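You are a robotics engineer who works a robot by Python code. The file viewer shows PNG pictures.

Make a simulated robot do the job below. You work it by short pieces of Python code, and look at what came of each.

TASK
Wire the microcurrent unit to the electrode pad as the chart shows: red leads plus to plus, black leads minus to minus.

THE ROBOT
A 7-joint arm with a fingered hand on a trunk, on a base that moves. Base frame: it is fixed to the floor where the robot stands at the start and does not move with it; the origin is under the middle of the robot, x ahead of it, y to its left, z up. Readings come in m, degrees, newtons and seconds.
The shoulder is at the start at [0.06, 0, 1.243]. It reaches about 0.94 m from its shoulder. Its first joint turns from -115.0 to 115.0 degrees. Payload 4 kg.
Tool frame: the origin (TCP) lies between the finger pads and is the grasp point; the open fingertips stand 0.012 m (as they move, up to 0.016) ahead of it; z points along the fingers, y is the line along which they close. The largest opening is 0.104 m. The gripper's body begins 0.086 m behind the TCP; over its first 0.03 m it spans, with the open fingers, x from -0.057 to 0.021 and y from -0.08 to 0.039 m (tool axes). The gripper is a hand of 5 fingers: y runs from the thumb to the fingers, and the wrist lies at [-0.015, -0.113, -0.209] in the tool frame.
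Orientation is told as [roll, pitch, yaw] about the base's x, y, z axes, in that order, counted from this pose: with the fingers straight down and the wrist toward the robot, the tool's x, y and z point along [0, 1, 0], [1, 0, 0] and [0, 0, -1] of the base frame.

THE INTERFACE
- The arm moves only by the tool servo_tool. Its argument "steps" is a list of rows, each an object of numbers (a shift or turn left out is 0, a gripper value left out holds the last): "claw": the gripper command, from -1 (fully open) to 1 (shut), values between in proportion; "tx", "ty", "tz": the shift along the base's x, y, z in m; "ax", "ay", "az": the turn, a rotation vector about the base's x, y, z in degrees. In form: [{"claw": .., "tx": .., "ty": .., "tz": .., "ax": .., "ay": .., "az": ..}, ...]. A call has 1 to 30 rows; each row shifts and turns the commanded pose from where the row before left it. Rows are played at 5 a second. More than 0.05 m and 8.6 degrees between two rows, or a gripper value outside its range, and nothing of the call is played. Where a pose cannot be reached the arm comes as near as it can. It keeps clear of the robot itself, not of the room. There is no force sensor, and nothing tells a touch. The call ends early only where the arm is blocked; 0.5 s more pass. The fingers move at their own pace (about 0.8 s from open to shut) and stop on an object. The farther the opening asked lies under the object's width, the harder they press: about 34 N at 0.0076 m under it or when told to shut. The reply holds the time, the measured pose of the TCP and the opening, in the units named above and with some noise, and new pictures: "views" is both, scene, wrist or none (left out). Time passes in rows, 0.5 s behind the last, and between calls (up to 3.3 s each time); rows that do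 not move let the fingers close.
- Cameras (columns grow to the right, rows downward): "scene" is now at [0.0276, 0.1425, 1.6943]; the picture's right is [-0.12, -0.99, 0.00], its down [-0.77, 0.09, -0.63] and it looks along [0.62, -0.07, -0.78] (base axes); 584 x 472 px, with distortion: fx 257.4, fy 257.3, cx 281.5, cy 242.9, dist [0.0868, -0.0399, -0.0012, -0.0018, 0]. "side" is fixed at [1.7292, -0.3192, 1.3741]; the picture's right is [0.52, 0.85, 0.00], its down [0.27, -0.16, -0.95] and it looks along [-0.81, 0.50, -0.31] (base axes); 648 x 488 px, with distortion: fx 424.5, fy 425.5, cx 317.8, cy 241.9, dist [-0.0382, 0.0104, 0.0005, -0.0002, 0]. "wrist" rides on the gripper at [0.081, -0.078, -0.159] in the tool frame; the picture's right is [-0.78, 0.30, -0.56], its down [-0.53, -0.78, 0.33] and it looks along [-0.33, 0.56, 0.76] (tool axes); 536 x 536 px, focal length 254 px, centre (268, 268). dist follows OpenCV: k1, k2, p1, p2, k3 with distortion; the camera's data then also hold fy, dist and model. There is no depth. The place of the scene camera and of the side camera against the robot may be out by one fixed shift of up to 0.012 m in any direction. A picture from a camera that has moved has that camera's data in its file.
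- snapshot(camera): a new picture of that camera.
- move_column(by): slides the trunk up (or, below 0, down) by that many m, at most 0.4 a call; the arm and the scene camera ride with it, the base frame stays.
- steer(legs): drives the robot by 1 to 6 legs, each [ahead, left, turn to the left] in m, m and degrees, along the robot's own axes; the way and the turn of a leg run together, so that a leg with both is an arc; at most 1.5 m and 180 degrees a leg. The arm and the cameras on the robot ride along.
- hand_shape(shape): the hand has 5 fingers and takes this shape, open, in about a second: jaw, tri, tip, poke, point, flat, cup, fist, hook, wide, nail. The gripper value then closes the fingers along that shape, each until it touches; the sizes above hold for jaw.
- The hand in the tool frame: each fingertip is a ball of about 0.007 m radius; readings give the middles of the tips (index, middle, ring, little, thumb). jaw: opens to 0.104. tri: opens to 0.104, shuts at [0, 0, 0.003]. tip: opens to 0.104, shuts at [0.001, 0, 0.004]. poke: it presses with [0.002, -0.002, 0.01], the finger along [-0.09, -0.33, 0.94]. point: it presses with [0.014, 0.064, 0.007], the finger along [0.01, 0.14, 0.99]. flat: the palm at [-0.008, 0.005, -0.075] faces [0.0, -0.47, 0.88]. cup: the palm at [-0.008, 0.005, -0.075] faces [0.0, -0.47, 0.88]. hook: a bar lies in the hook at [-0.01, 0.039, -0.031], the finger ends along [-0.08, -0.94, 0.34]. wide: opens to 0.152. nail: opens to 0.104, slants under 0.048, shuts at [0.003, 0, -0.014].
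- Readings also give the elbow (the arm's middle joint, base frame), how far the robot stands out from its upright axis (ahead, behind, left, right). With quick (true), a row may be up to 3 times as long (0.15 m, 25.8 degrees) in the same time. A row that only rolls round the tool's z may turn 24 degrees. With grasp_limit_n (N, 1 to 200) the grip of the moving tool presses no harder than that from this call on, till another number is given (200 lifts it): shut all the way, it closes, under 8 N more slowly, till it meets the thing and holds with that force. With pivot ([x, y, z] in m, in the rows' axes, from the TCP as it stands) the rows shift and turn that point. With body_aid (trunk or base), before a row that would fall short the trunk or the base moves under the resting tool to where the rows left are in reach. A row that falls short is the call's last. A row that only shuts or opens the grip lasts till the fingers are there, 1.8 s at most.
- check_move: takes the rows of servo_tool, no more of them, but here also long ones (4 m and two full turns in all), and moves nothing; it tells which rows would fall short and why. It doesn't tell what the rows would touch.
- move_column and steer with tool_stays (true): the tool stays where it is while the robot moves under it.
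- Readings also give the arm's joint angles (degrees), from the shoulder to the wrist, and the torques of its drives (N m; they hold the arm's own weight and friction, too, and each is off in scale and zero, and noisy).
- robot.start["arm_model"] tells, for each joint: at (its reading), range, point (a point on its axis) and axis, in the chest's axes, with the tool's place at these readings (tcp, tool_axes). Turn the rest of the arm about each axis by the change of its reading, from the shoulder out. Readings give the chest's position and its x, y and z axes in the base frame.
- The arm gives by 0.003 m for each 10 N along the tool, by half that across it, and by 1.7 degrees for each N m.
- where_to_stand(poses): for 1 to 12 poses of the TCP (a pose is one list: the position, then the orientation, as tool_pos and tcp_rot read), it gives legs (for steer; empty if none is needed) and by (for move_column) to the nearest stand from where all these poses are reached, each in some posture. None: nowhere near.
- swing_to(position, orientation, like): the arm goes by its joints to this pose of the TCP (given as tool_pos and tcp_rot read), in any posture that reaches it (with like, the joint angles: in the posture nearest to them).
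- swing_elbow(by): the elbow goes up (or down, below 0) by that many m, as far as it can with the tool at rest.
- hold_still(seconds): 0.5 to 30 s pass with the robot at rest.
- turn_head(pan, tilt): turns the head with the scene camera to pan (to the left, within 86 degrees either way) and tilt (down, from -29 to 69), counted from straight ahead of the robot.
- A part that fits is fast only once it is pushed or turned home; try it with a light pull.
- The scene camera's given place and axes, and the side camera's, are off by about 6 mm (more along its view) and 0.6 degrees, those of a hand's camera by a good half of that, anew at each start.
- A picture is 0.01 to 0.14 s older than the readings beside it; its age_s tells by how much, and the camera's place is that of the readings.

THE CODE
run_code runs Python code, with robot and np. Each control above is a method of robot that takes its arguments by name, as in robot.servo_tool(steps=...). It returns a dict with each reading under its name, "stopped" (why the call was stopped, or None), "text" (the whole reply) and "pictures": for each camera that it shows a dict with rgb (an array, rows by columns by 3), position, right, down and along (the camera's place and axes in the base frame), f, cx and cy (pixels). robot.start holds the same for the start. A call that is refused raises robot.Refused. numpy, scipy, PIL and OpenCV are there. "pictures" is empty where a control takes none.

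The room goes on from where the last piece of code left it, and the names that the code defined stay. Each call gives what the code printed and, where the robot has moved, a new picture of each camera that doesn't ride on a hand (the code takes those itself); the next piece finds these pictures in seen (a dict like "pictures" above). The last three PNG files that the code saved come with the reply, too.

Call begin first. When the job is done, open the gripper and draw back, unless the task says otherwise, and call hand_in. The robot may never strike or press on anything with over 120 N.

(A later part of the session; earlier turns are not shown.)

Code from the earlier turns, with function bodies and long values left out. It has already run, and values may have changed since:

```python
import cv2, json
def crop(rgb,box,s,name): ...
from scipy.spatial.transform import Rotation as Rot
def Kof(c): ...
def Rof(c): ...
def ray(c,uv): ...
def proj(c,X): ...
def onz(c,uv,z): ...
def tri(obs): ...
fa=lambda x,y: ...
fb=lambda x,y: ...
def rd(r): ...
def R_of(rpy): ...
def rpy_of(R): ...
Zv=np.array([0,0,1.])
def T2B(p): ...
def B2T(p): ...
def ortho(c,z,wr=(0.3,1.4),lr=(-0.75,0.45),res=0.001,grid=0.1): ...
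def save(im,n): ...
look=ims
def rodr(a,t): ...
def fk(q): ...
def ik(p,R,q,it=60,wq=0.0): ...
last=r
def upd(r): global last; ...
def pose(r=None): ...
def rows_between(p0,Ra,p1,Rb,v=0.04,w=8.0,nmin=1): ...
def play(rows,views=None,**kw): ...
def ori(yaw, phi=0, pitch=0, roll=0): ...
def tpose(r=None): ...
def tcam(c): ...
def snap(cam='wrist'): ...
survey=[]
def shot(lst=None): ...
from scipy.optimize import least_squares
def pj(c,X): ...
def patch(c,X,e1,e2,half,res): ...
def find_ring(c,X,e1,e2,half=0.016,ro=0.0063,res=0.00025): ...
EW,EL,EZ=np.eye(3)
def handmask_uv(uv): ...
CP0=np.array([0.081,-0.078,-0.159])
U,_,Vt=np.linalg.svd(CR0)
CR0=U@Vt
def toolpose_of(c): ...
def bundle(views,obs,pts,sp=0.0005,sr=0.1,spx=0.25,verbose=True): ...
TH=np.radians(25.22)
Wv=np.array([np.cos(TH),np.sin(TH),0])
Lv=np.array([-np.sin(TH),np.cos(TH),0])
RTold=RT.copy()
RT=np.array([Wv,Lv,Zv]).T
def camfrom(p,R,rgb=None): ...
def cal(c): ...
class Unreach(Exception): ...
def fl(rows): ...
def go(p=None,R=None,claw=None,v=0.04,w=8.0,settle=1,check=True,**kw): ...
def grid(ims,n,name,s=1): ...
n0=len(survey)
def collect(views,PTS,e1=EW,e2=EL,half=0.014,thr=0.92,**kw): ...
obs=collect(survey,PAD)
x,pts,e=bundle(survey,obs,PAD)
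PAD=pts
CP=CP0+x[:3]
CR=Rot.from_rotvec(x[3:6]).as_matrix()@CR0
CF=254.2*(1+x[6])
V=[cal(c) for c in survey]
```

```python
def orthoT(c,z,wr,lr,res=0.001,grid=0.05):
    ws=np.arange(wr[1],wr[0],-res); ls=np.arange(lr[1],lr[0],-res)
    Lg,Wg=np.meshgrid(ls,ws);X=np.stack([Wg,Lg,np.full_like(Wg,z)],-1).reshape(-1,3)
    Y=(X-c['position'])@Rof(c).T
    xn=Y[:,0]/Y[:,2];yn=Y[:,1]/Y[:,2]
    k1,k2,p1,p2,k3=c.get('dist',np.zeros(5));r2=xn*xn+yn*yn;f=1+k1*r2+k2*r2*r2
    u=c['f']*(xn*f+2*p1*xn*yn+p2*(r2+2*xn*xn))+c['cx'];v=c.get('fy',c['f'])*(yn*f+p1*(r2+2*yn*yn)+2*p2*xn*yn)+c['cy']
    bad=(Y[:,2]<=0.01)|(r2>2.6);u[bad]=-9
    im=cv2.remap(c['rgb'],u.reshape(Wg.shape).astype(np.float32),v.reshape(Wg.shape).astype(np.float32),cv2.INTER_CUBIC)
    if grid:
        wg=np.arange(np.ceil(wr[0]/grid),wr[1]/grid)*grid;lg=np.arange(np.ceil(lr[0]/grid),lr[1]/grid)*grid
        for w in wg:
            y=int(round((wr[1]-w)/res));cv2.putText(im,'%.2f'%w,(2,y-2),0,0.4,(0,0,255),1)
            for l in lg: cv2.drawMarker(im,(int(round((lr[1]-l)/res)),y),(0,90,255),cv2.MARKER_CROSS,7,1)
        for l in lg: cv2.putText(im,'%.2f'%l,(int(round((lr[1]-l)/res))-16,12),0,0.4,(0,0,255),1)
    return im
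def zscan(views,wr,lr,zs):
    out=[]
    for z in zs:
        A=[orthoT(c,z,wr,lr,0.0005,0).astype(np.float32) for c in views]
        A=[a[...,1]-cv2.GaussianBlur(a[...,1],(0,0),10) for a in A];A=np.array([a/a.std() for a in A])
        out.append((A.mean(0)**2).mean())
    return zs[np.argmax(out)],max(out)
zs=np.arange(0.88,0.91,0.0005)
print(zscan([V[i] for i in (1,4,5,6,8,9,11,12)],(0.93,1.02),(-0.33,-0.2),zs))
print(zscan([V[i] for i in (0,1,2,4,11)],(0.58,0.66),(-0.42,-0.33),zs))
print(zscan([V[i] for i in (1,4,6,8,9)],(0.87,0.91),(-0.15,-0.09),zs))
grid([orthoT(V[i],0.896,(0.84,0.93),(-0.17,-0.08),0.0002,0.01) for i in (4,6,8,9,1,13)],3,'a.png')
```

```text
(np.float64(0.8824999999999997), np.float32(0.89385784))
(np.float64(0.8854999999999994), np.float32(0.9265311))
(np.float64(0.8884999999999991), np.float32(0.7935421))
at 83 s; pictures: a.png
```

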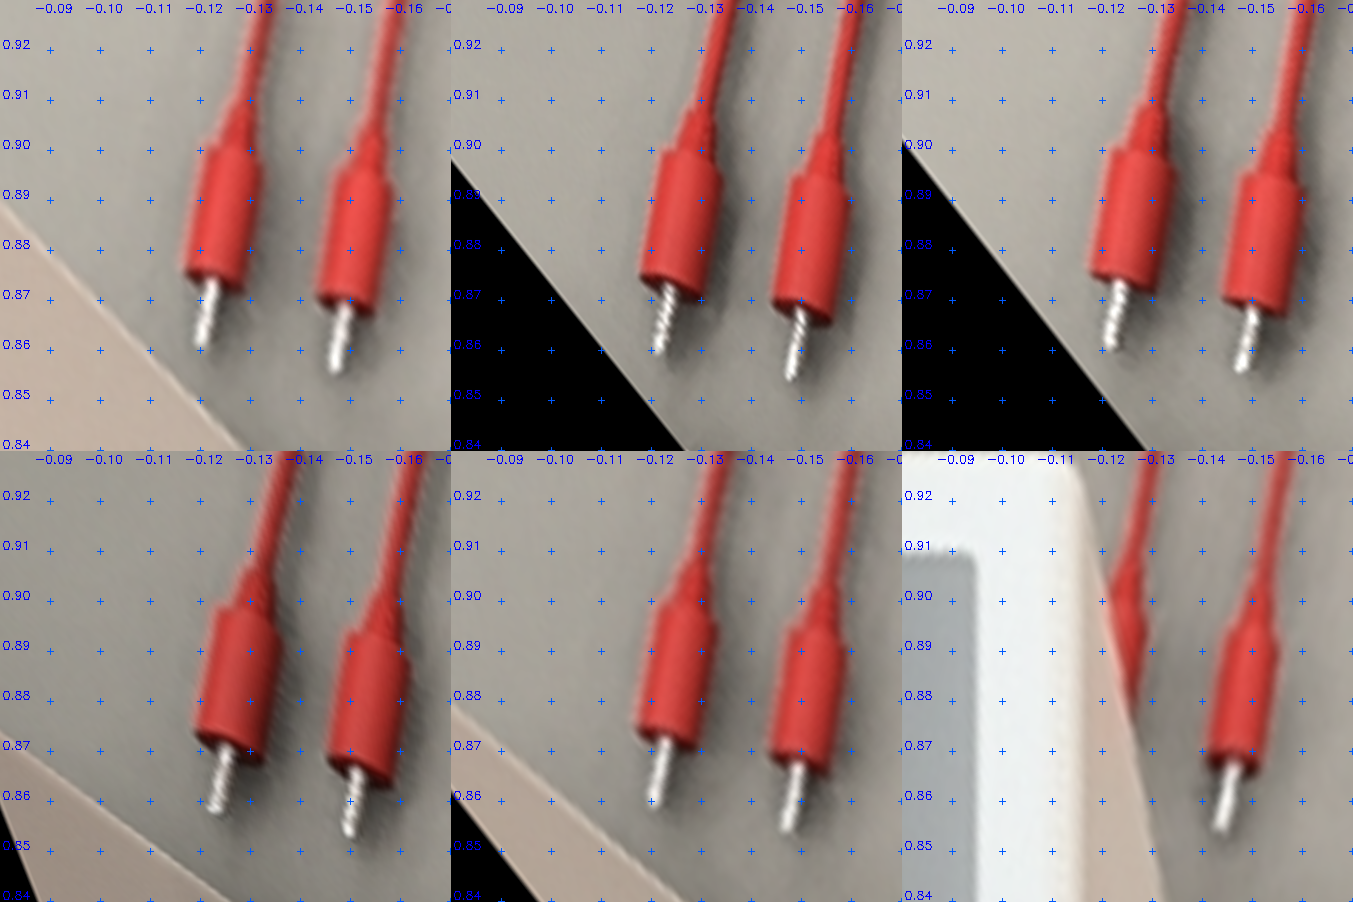

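```python
ZT=0.882
for uv in [(470,400),(500,345),(465,460)]: print([B2T(onz(look[2],uv,z)) for z in (0.7,0.85)])
print('leg',B2T(onz(look[2],(428,400),0)),B2T(onz(look[3],(907-584,800-472),0)))
for uv in [(935-584,720-472),(925-584,770-472),(990-584,850-472),(985-584,930-472)]: print([B2T(onz(look[3],uv,z)) for z in (0.7,0.85)])
print('chart bottom left',onz(V[16],(1184-1072,967-536),ZT),onz(V[14],(367,1017-536),ZT))
print('chart base back left',onz(V[3],(632-536,1015-536),ZT),'back right',onz(V[3],(806-536,921-536),ZT),onz(V[2],(121,991-536),ZT))
print('table',[onz(V[14],uv,ZT) for uv in [(177,694-536),(420,697-536)]],onz(V[15],(916-536,1045-536),ZT),onz(V[1],(882-536,520),ZT),onz(V[0],(325,520),ZT))
r=go([0.55,-0.15,1.25],ori(90,0))
print(B2T(r['chest position']),r['joint angles'])
save(orthoT(V[11],0.885,(0.37,1.0),(-0.85,-0.2),0.001),'a.png')
```

```text
[array([-0.413 , -0.4223,  0.7   ]), array([-0.3437, -0.3475,  0.85  ])]
[array([-0.5241, -0.6802,  0.7   ]), array([-0.4382, -0.567 ,  0.85  ])]
[array([-0.3939, -0.242 ,  0.7   ]), array([-0.3274, -0.1942,  0.85  ])]
leg [-0.5236 -0.6693  0.    ] [-0.5183 -0.6837  0.    ]
[array([-0.6255, -0.7609,  0.7   ]), array([-0.534 , -0.6364,  0.85  ])]
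[array([-0.4424, -0.4859,  0.7   ]), array([-0.3782, -0.4024,  0.85  ])]
[array([-0.525 , -0.1258,  0.7   ]), array([-0.4485, -0.0961,  0.85  ])]
[array([-0.3816,  0.0594,  0.7   ]), array([-0.3265,  0.0614,  0.85  ])]
chart bottom left [0.4757 0.0621 0.882 ] [0.4726 0.0627 0.882 ]
chart base back left [0.6106 0.0619 0.882 ] back right [ 0.6068 -0.2196  0.882 ] [ 0.6135 -0.2169  0.882 ]
table [array([ 1.3197, -0.812 ,  0.882 ]), array([ 0.3693, -0.813 ,  0.882 ])] [0.3717 0.2584 0.882 ] [ 0.6263 -0.8208  0.882 ] [ 0.487 -0.828  0.882]
  off target 0.0032 m 0.2 deg [-49.7, 4.1, -68.5, 111.3, 25.5, 33.8, -33.7]
[ 0.0584 -0.0789  1.2439] [-49.7, 4.1, -68.5, 111.3, 25.5, 33.8, -33.7]
at 84 s; pictures: scene, side, a.png
```

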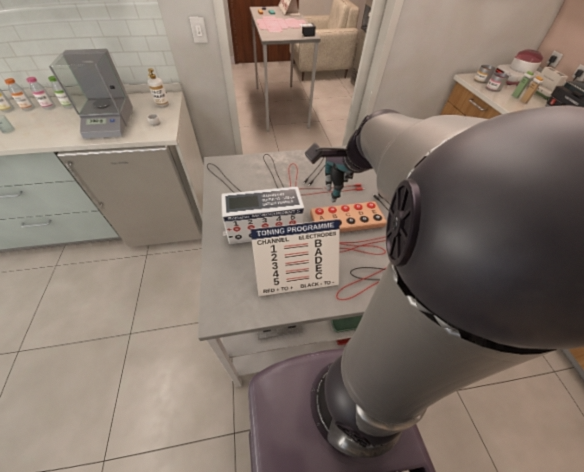

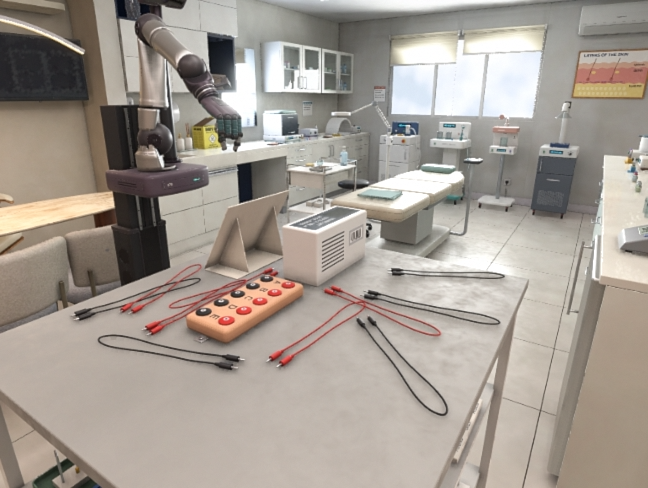

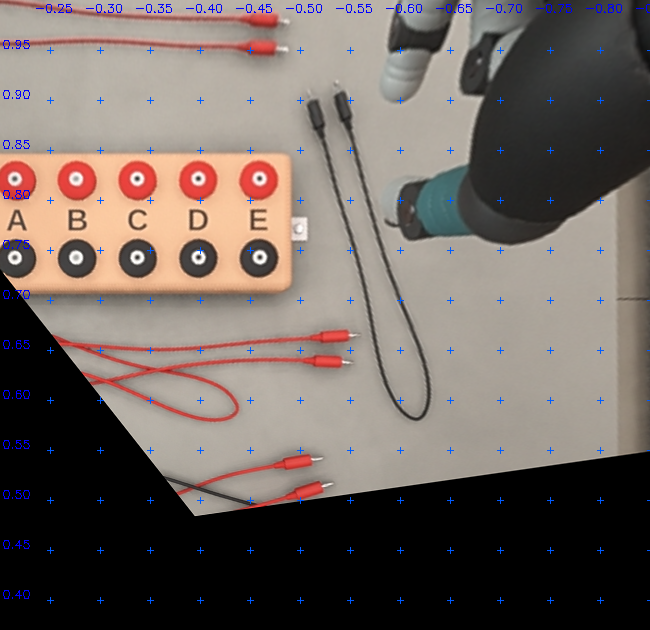

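```python
r=upd(robot.steer(legs=[[0,-0.24,0]]));print(B2T(r['chest position']),r['robot x, y, heading'])
upd(robot.hand_shape(shape='jaw'))
cb=np.array([0.4745,-0.078,ZT]);ctop=np.array([0.5944,-0.078,1.0953])
cd=(cb-ctop)/np.linalg.norm(cb-ctop);print(cd)
Rch=np.array([EL,np.cross(cd,EL),cd]).T;print(Rch,np.linalg.det(Rch))
r=go([0.6,-0.15,1.25],ori(90,0),claw=0.0)
r=go(ctop-0.06*cd,Rch,settle=2);print(r['joint angles'],r['opening'])
c=cal(shot())
im=c['rgb'].copy()
for X in [ctop+[0,0.14,0],ctop,ctop-[0,0.14,0],cb+[0,0.14,0],[0.6106,0.0619,ZT]]:
    cv2.circle(im,tuple(np.int32(pj(c,np.array(X))[0])),3,(0,255,0),1)
grid([im],1,'a.png',1.6)
```

```text
[ 0.0602 -0.3146  1.2439] [0.1866, -0.2596, 25.8]
[-0.49    0.     -0.8717]
[[ 0.      0.8717 -0.49  ]
 [ 1.      0.      0.    ]
 [ 0.     -0.49   -0.8717]] 1.0
  off target 0.0032 m 0.1 deg [-46.3, 46.3, -41.4, 70.5, 29.0, 65.9, 6.6]
[-46.3, 46.3, -41.4, 70.5, 29.0, 65.9, 6.6] 0.0514
at 91 s; pictures: scene, side, a.png
```

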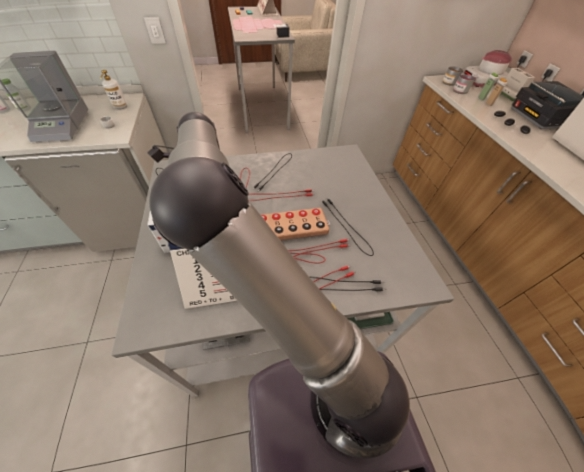

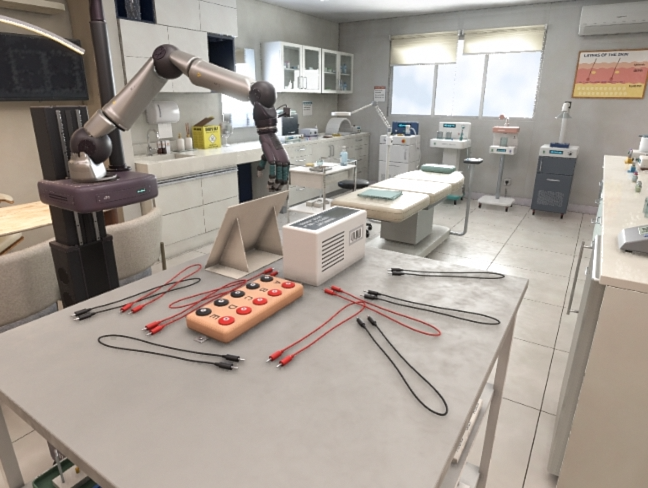

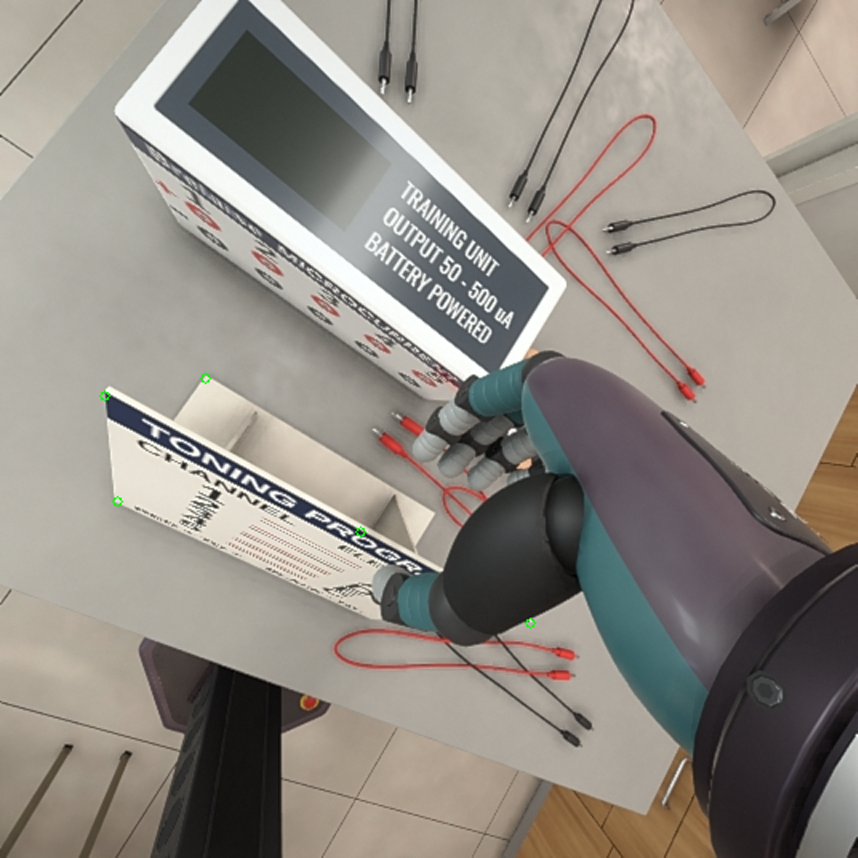

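```python
gch=ctop+0.028*cd+0.003*Rch[:,1]
r=go(gch,Rch,v=0.015,settle=2)
r=play([{'claw':0.7},{'claw':0.7}]);print(r['opening'])
r=play([{'claw':1.0}],grasp_limit_n=25);print(r['opening'],r['fingertips'],r['joint torques'])
c1=shot()
r=go(gch+[0,0,0.02],Rch,v=0.005,settle=3);print(r['opening'],r['joint torques'],tpose()[0])
c2=shot()
grid([c1,c2],2,'a.png',1.2)
```

```text
off target 0.0038 m 0.2 deg [-50.2, 47.1, -39.6, 84.7, 32.2, 52.3, 3.8]
0.0157
0.0011 [[0.0027, 0.0061, 0.003], [-0.0111, 0.0051, 0.0024], [-0.0279, 0.0039, 0.0002], [-0.0415, 0.0031, -0.0125], [-0.0003, -0.0072, 0.0026]] [0.82, -13.04, -2.08, -5.52, -0.03, -0.29, 0.0]
0.0001 [0.17, -12.84, -2.17, -5.9, -0.04, -0.17, 0.04] [ 0.5825 -0.0764  1.0909]
at 98 s; pictures: scene, side, a.png
```

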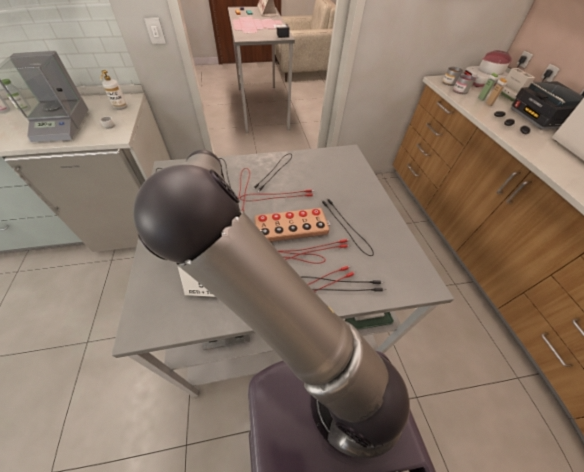

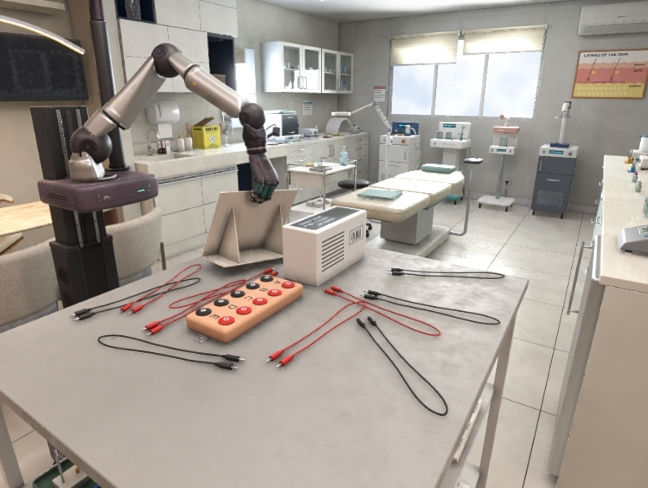

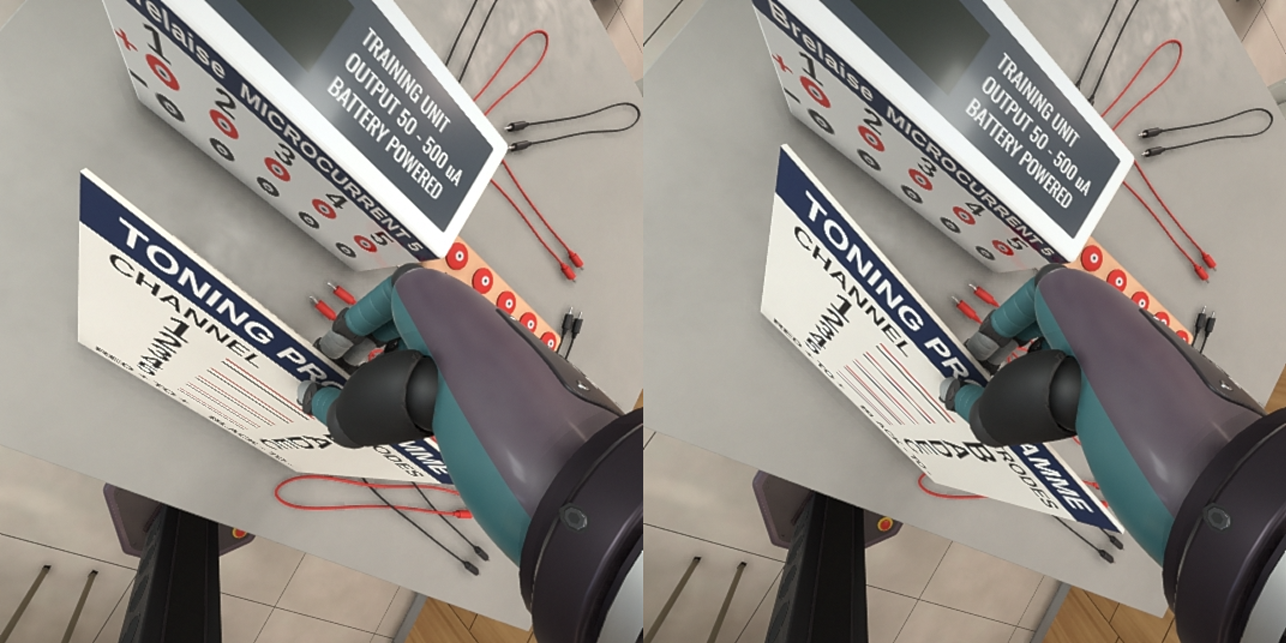

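```python
r=go(gch+[-0.02,0,0.09],Rch,v=0.012,settle=1)
Rz=lambda a:rodr(EZ,np.radians(a))
r=go([0.55,-0.40,gch[2]+0.09],Rz(-10)@Rch,v=0.02,w=3,settle=0)
r=go([0.54,-0.72,gch[2]+0.07],Rz(-78)@Rch,v=0.015,w=3,settle=4);print(r['joint angles'],r['opening'],r['fingertips'])
c=cal(shot());grid([c],1,'a.png',2)
```

```text
[18.5, 56.4, -57.7, 64.3, 43.9, 73.0, 10.1] 0.0002 [[0.0074, 0.0061, 0.0041], [-0.0109, 0.0052, 0.0043], [-0.0277, 0.002, -0.0032], [-0.0425, 0.002, -0.012], [-0.0011, -0.007, 0.0036]]
at 111 s; pictures: scene, side, a.png
```

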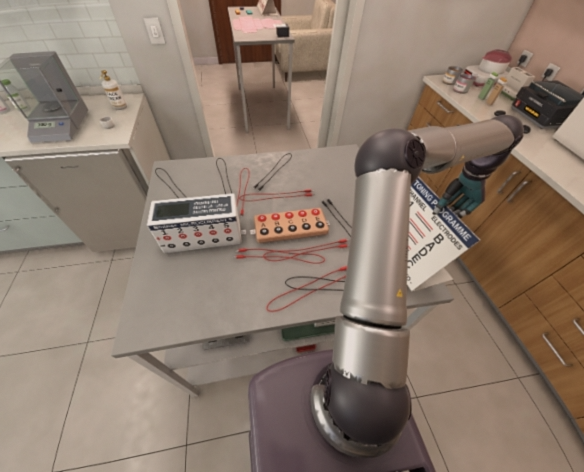

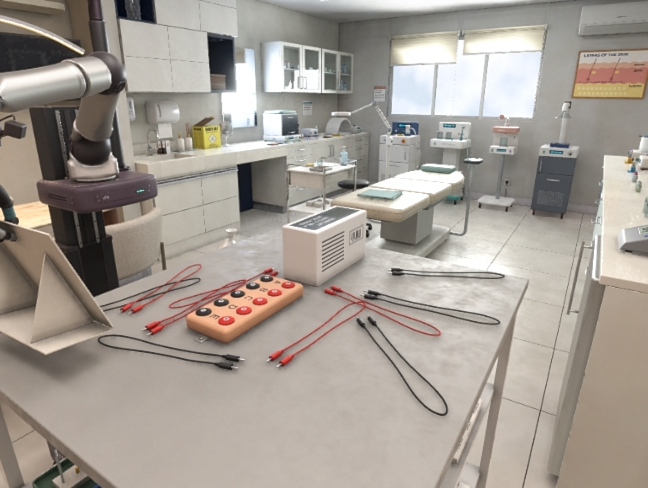

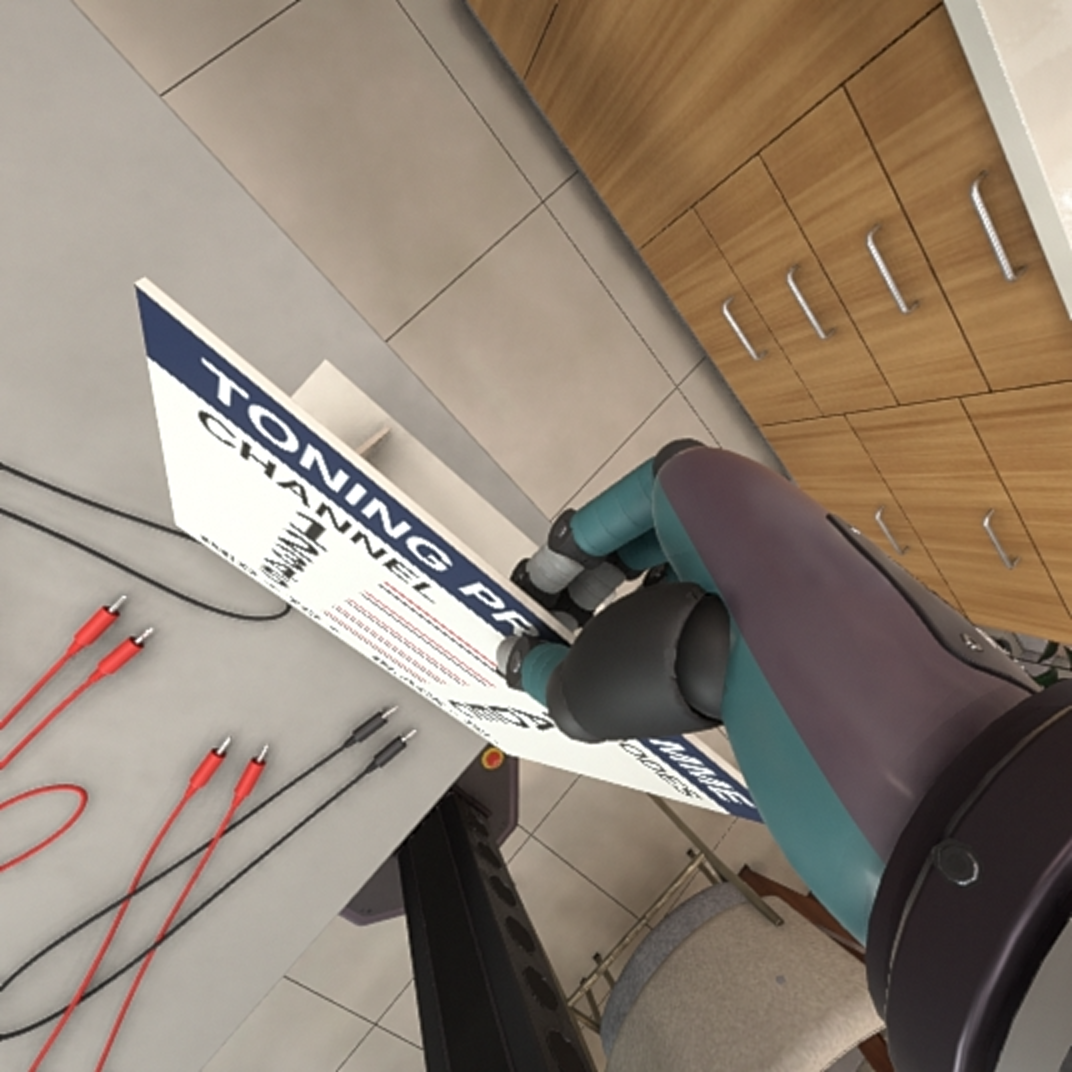

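```python
# chart model: origin at the middle of the front bottom edge, axes as the table's at the start
CH0=np.array([0.4745,-0.078,ZT])
CM=dict(tl=[0.1205,0.14,0.2165],bl=[0,0.14,0.002],br=[0,-0.14,0.002],kl=[0.136,0.14,0.002],tr=[0.1205,-0.14,0.2165],kr=[0.136,-0.14,0.002])
def fitchart(obs,x0):
    def f(x):
        R=Rot.from_rotvec(x[3:]).as_matrix()
        return np.concatenate([(proj(c,x[:3]+R@np.array(CM[n]))[0]-np.array(uv))*wt for c,n,uv,wt in obs])
    s=least_squares(f,x0);print('res',s.fun.round(1));return s.x[:3],Rot.from_rotvec(s.x[3:]).as_matrix()
h=lambda x,y:((x+.5)/2-.5,(y+.5)/2-.5)
pc,Rc=fitchart([(c,'tl',h(135,283),1),(c,'bl',h(175,524),1),(c,'br',h(508,753),1),(c,'kl',h(326,360),1)],[0.54,-0.63,0.95,0,0,-1.57])
print(pc,Rot.from_matrix(Rc).as_euler('xyz',degrees=True))
for n in CM:print(n,pc+Rc@np.array(CM[n]))
p,R=tpose();print(p,Rc.T@(p-pc))
pt,Rtg=np.array([0.535,-0.662,ZT]),Rz(-90)
Rgoal=Rtg@Rc.T@R;pgoal=pt+Rtg@Rc.T@(p-pc);print(pgoal,Rot.from_matrix(Rtg@Rc.T).as_rotvec(degrees=True))
```

```text
res [ 0.  -0.   0.3  0.3 -0.2  0.1 -0.2 -0.4]
[ 0.5319 -0.6416  0.9466] [ -0.166   -8.4103 -85.4129]
tl [ 0.6791 -0.7177  1.178 ]
bl [ 0.6715 -0.6302  0.9481]
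br [ 0.3924 -0.6524  0.9489]
kl [ 0.6822 -0.7643  0.968 ]
tr [ 0.4    -0.7399  1.1788]
kr [ 0.4031 -0.7866  0.9688]
[ 0.5396 -0.7209  1.1409] [0.1072 0.0007 0.1806]
[ 0.5357 -0.7692  1.0626] [ 8.4124  0.171  -4.5667]
at 111 s; pictures: none, as the robot has not moved
```

```python
r=go(pgoal+[0,0,0.025],Rgoal,v=0.012,w=2,settle=3);print(r['joint angles'])
c=cal(shot());im=c['rgb'].copy()
for n in CM: cv2.circle(im,tuple(np.int32(np.round(pj(c,pt+[0,0,0.025]+Rtg@np.array(CM[n]))[0]))),3,(0,255,0),1)
grid([im],1,'a.png',2)
```

```text
[32.9, 66.6, -51.1, 48.3, 48.1, 80.8, 14.0]
at 113 s; pictures: scene, side, a.png
```

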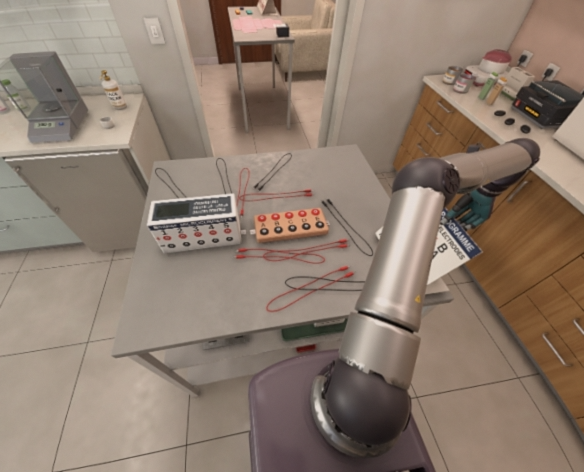

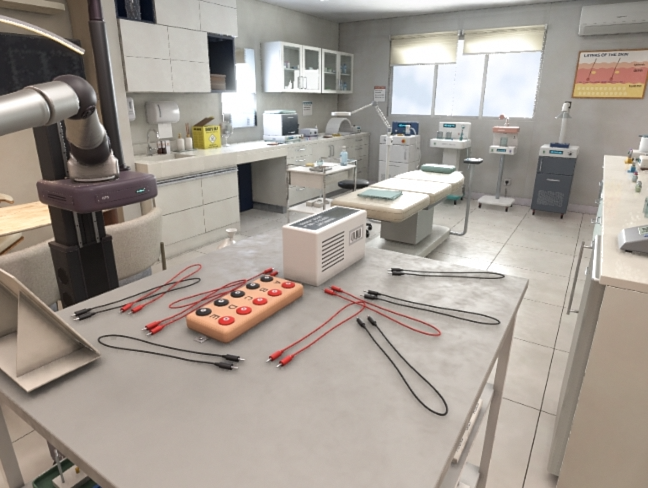

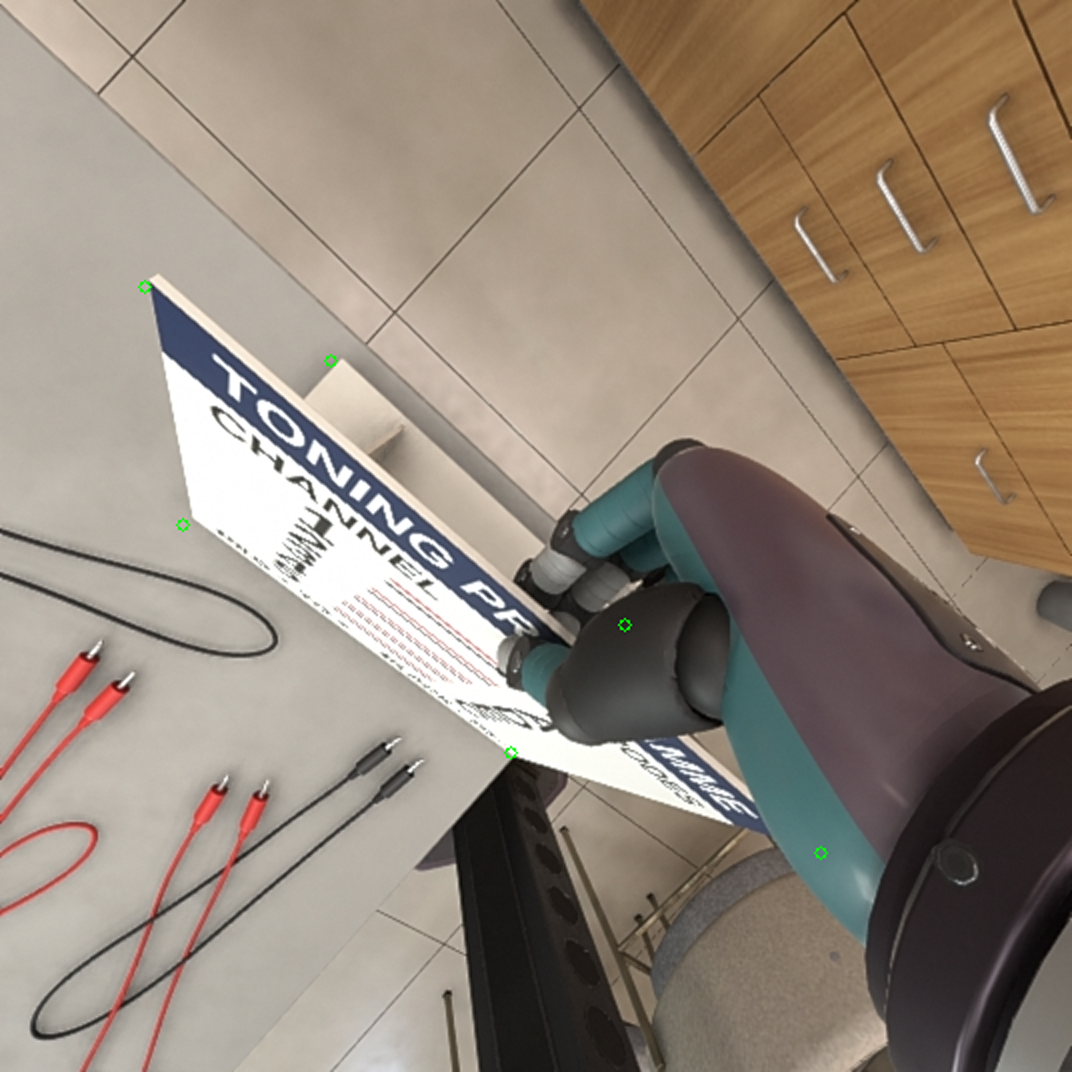

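```python
r=go(pgoal+[0,0.003,0.0],Rgoal,v=0.005,settle=3)
r=play([{'claw':0.85},{'claw':0.6},{'claw':0.3},{'claw':0.1},{'tx':0}])
p,R=tpose()
r=go(p-0.08*(Rtg@cd),R,v=0.015,settle=1)
c=cal(shot());im=c['rgb'].copy()
for n in CM: cv2.circle(im,tuple(np.int32(np.round(pj(c,pt+Rtg@np.array(CM[n]))[0]))),3,(0,255,0),1)
grid([im],1,'a.png',1.5)
r=go([0.55,-0.5,1.22],ori(45,0));print(r['joint angles'])
```

```text
off target 0.0048 m 0.1 deg [31.9, 68.4, -52.0, 49.6, 49.3, 78.8, 13.5]
[-46.6, 26.7, -81.9, 109.6, 28.4, 31.8, 0.3]
at 123 s; pictures: scene, side, a.png
```

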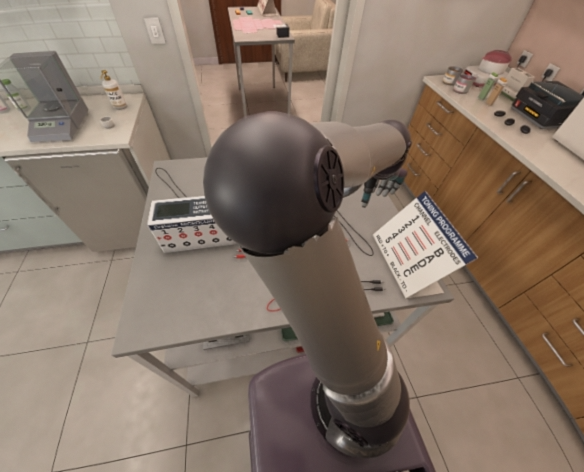

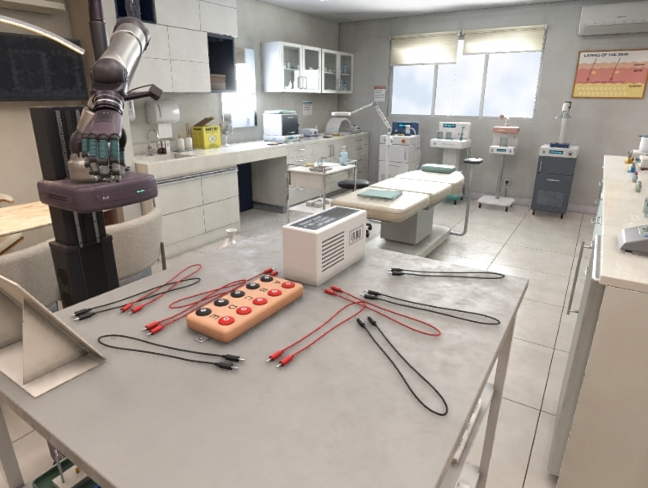

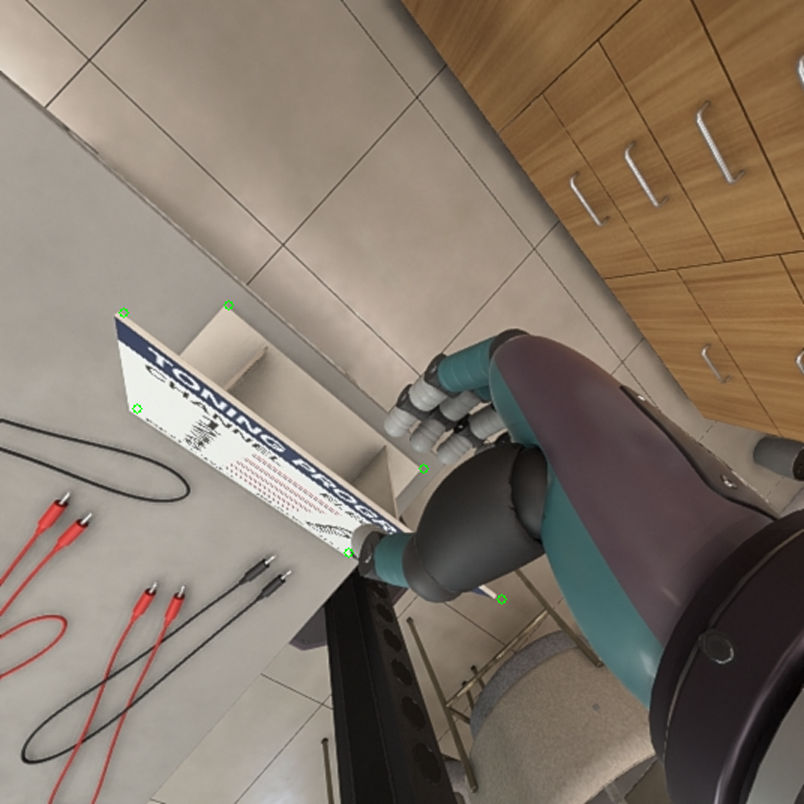

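```python
CMD=None
def sync():
    global CMD
    CMD=[np.array(last['tool_pos']),R_of(last['tcp_rot'])]
def resid(r=None):
    p,R=pose(r);return B2T(p-CMD[0])*1e3,B2T(Rot.from_matrix(R@CMD[1].T).as_rotvec(degrees=True))
def play(rows,views=None,**kw):
    rows=fl(rows)
    for i in range(0,len(rows),30):
        k=dict(kw)
        if views and i+30>=len(rows):k['views']=views
        r=upd(robot.servo_tool(steps=rows[i:i+30],**k))
        for s in rows[i:i+30]:
            CMD[0]=CMD[0]+[s.get('tx',0),s.get('ty',0),s.get('tz',0)]
            CMD[1]=Rot.from_rotvec([s.get('ax',0),s.get('ay',0),s.get('az',0)],degrees=True).as_matrix()@CMD[1]
        if r['stopped']: sync();break
    return r
def go(p=None,R=None,claw=None,v=0.04,w=8.0,settle=1,check=True,**kw):
    p0,Ra=CMD
    p1=p0 if p is None else T2B(p);Rb=Ra if R is None else RT@R
    rows=rows_between(p0,Ra,p1,Rb,v,w)
    if check:
        t=robot.check_move(steps=fl(rows if len(rows)<=30 else rows_between(p0,Ra,p1,Rb,1,1000,30)))['text']
        if 'every row is in reach' not in t: raise Unreach(t)
    if claw is not None: rows[0]['claw']=claw
    rows+=[{'tx':0}]*settle
    return play(rows,**kw)
r=upd(robot.steer(legs=[[0,0.26,0]]));print(B2T(r['chest position']),r['robot x, y, heading'])
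upd(robot.hand_shape(shape='tip'));sync()
n0=len(survey)
for p,R in [([0.6,-0.1,1.15],ori(45,20)),([0.6,-0.08,1.0],ori(50,45)),([0.62,0.0,0.97],ori(50,45,roll=-20)),([0.62,-0.1,0.97],ori(40,45,roll=-20)),([0.63,0.06,0.97],ori(30,45)),([0.65,-0.03,0.97],ori(0,45)),([0.60,-0.03,1.0],ori(80,20,roll=-30))]:
    try:r=go(p,R,settle=2,claw=0.6)
    except Unreach as ex: print(ex);continue
    c=shot(survey);print(*resid(),r['joint angles'],B2T(r['elbow']))
grid(survey[n0+1:],3,'a.png')
```

```text
[ 0.0588 -0.0559  1.2431] [0.0743, -0.0249, 25.6]
[-1.2349 -1.175   0.5   ] [-0.4946  0.2131 -0.2209] [-44.5, 23.3, -57.1, 119.3, 47.6, 9.9, 4.6] [0.2132 0.041  1.5647]
[-2.9482 -3.456  -1.2   ] [ 0.0766 -0.0643 -0.02  ] [45.6, 53.4, 32.9, 126.2, -8.0, -42.6, 28.4] [ 0.315  -0.2539  1.4511]
[-2.4354 -2.5879 -0.3   ] [-0.2007 -0.0925 -0.2544] [25.3, 69.4, 29.9, 122.8, 0.4, -78.3, 15.1] [ 0.4136 -0.1946  1.3669]
[-1.5898 -1.4742 -0.1   ] [-0.137   0.0076  0.0457] [33.3, 67.2, 25.9, 122.7, -0.2, -76.9, 19.4] [ 0.3889 -0.2298  1.3812]
[-1.9884 -0.7443 -1.4   ] [-0.0866 -0.0501  0.08  ] [19.5, 70.5, 47.4, 116.4, 36.1, -75.7, 15.4] [ 0.4286 -0.1655  1.3615]
[-1.8511 -0.5888 -1.1   ] [0.2    0.0003 0.18  ] [20.7, 73.8, 50.3, 106.6, 54.1, -88.2, 21.0] [ 0.4331 -0.1727  1.3401]
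[-1.0941  0.939  -0.6   ] [ 0.0506 -0.2119  0.1302] [24.8, 54.7, 19.3, 128.2, -13.6, -66.6, 1.9] [ 0.3771 -0.1743  1.4432]
at 139 s; pictures: scene, side, a.png
```

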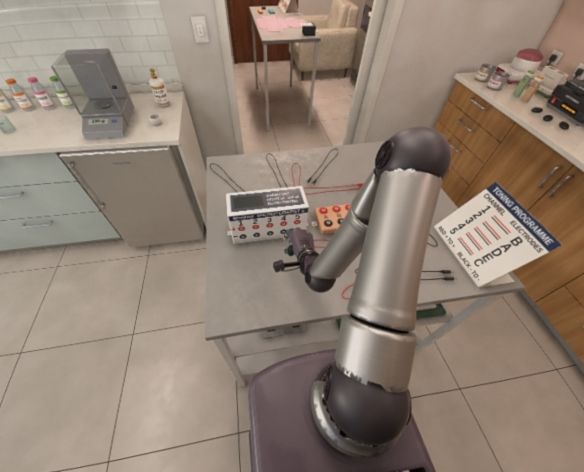

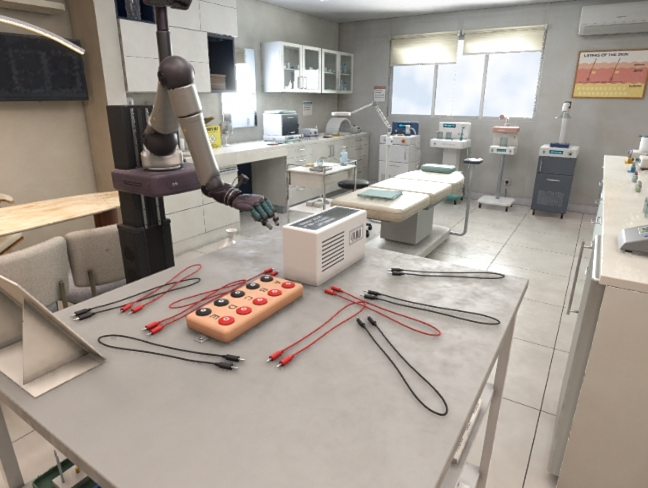

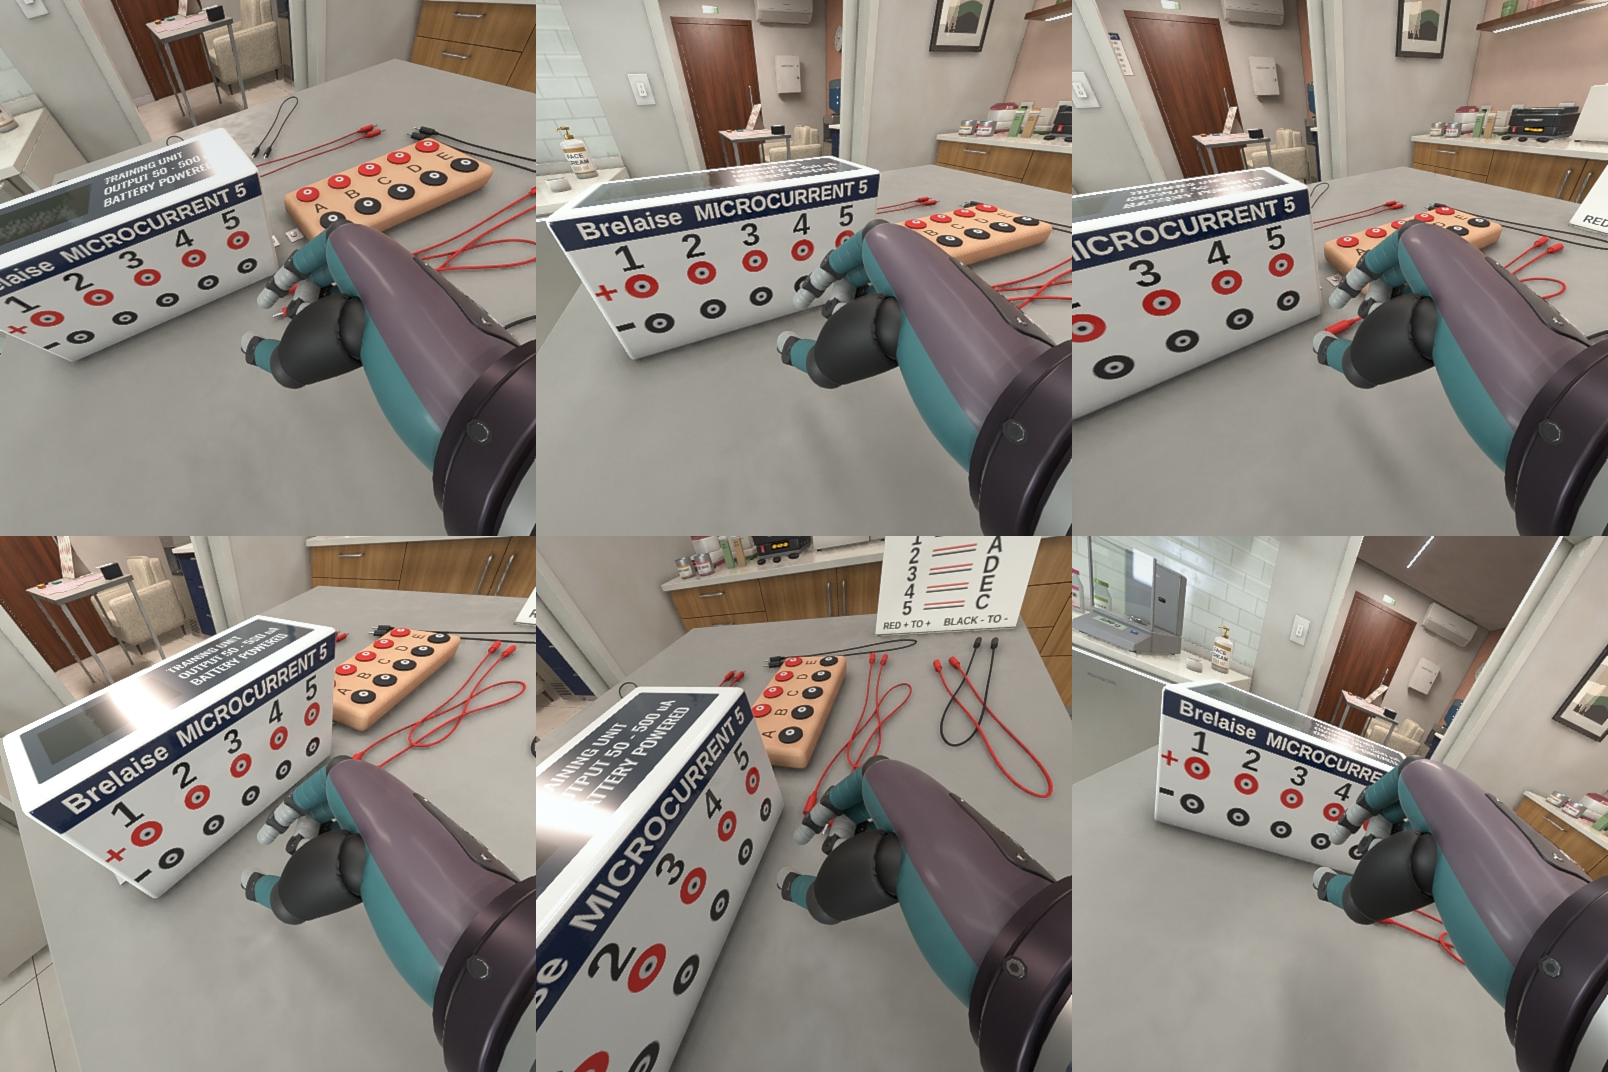

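```python
V=[cal(c) for c in survey]
a,b,d=V[n0+1],V[n0+2],V[n0+4]
p1=tri([(a,(47,318)),(b,(642-536,286)),(d,(146,833-536))]);print(p1)
m1=tri([(a,(80,337)),(b,(660-536,323)),(d,(171,858-536))]);print(m1)
p5=tri([(a,(238,240)),(V[n0+3],(1281-1072,265)),(d,(312,714-536))]);print(p5)
UNIT={}
for i in range(5):
    UNIT['%d+'%(i+1)]=p1[0]+(p5[0]-p1[0])*i/4;UNIT['%d-'%(i+1)]=m1[0]+(p5[0]-p1[0])*i/4
grid([patch(V[k],UNIT[n],-EL,-EZ,0.02,0.0002)[0] for n in ('3+','3-') for k in range(n0+1,n0+7)],6,'a.png')
obsU=collect(survey,UNIT,e1=-EL,e2=-EZ,thr=0.85,ro=0.006)
print(np.bincount([o[0] for o in obsU]))
obsP=collect(survey,PAD)
x,pts,e=bundle(survey,obsP+[o for o in obsU if o[0]>=n0],{**PAD,**UNIT})
for n in pts:print(n,pts[n])
```

```text
(array([0.717 , 0.1133, 0.9682]), [0.0002140415571678898, 0.00022250574575158823, 0.00028728628036915426])
(array([0.7159, 0.113 , 0.9221]), [0.00030417254573119744, 0.0005243358653978604, 0.00045216524446585406])
(array([ 0.7151, -0.0966,  0.9692]), [0.0009005538971415425, 0.0009019396678052525, 0.0006552825770329674])
[ 0  0  0  0  0  0  0  0  0  0  0  0  0  0  0  0  0  5 10  7  8 10  8  8]
rms px 0.04254485133146681 max 0.1460396410678868
dpos mm [-3.0871  4.8695  3.197 ] drot [ 0.0198 -0.1389 -0.0752] f 0.0013172448421321003
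sd [0.5392 0.567  0.791  1.1405 1.1583 1.2179 1.544 ]
view sd mm [0.2379 0.3607 0.1743] [0.0333 0.0299 0.0305]
1+ [0.7157 0.1134 0.9682]
1- [0.7156 0.1133 0.9222]
2+ [0.7158 0.0612 0.9682]
2- [0.7157 0.0612 0.9224]
3+ [0.7158 0.0091 0.9685]
3- [0.7158 0.0091 0.9225]
4+ [ 0.7159 -0.043   0.9685]
4- [ 0.7159 -0.0431  0.9225]
5+ [ 0.716  -0.0951  0.9686]
5- [ 0.7161 -0.0952  0.9226]
A+ [ 0.8074 -0.2287  0.9228]
A- [ 0.7353 -0.2288  0.9229]
B+ [ 0.8075 -0.2846  0.9229]
B- [ 0.7354 -0.2847  0.923 ]
C+ [ 0.8076 -0.3405  0.9229]
C- [ 0.7356 -0.3407  0.9231]
D+ [ 0.8077 -0.3965  0.923 ]
D- [ 0.7357 -0.3966  0.9232]
E+ [ 0.8078 -0.4524  0.9232]
E- [ 0.7358 -0.4526  0.9233]
at 139 s; pictures: a.png
```

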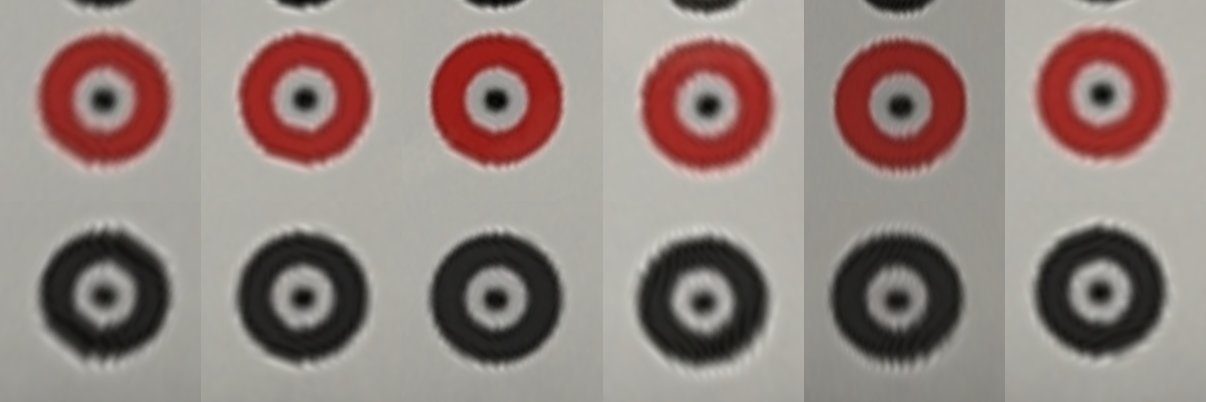

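```python
PAD={n:pts[n] for n in PAD};UNIT={n:pts[n] for n in UNIT}
CP=CP0+x[:3];CR=Rot.from_rotvec(x[3:6]).as_matrix()@CR0;CF=254.2*(1+x[6])
V=[cal(c) for c in survey]
print(zscan([V[i] for i in (1,4,5,6,8,9,11,12)],(0.93,1.02),(-0.33,-0.2),np.arange(0.87,0.9,0.0005)))
print(zscan([V[i] for i in (1,4,6,8,9)],(0.87,0.91),(-0.15,-0.09),np.arange(0.87,0.9,0.0005)))
r=go([0.6,-0.03,1.2],ori(80,20))
r=upd(robot.turn_head(pan=0,tilt=25));sc=tcam(r['pictures']['scene']);print(sc['position'],sc['along'])
tgt=sc['position']+0.36*sc['along']+[0,0.03,-0.02]
r=go(tgt,ori(90,45,roll=20),claw=0.75,settle=2);print(r['joint angles'],r['opening'],r['fingertips'])
sc=tcam(snap('scene')[0]);p,R=tpose()
def planeview(c,p,R,y=0.0,res=0.0003):
    xs=np.arange(-0.09,0.11,res);zs=np.arange(-0.2,0.03,res);a,b=np.meshgrid(xs,zs)
    X=p+a.reshape(-1,1)*R[:,0]+b.reshape(-1,1)*R[:,2]+y*R[:,1]
    uv=proj(c,X).reshape(len(zs),len(xs),2).astype(np.float32)
    im=cv2.remap(c['rgb'],uv[...,0],uv[...,1],cv2.INTER_CUBIC)
    for xx in np.arange(-0.08,0.11,0.02):
        cv2.putText(im,'%d'%round(xx*1e3),(int((xx+0.09)/res)-10,12),0,0.4,(255,255,0),1)
        for zz in np.arange(-0.18,0.03,0.02):
            cv2.drawMarker(im,(int((xx+0.09)/res),int((zz+0.2)/res)),(255,255,0),cv2.MARKER_CROSS,7,1)
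    for zz in np.arange(-0.18,0.03,0.02):cv2.putText(im,'%d'%round(zz*1e3),(0,int((zz+0.2)/res)),0,0.4,(255,255,0),1)
    return im
print(R.T@(sc['position']-p))
save(planeview(sc,p,R),'a.png')
```

```text
(np.float64(0.8809999999999988), np.float32(0.8860722))
(np.float64(0.8854999999999983), np.float32(0.74492544))
[0.1062 0.0961 1.7396] [ 0.9064  0.0091 -0.4225]
[92.3, 23.4, 132.2, 75.6, -4.0, 79.3, 58.4] 0.0111 [[0.0009, 0.0136, 0.0039], [-0.0089, -0.0037, -0.0466], [-0.0251, -0.0074, -0.0562], [-0.0362, -0.0077, -0.0618], [-0.0006, -0.014, 0.0035]]
[ 0.0121 -0.3661 -0.0617]
at 145 s; pictures: scene, side, a.png
```

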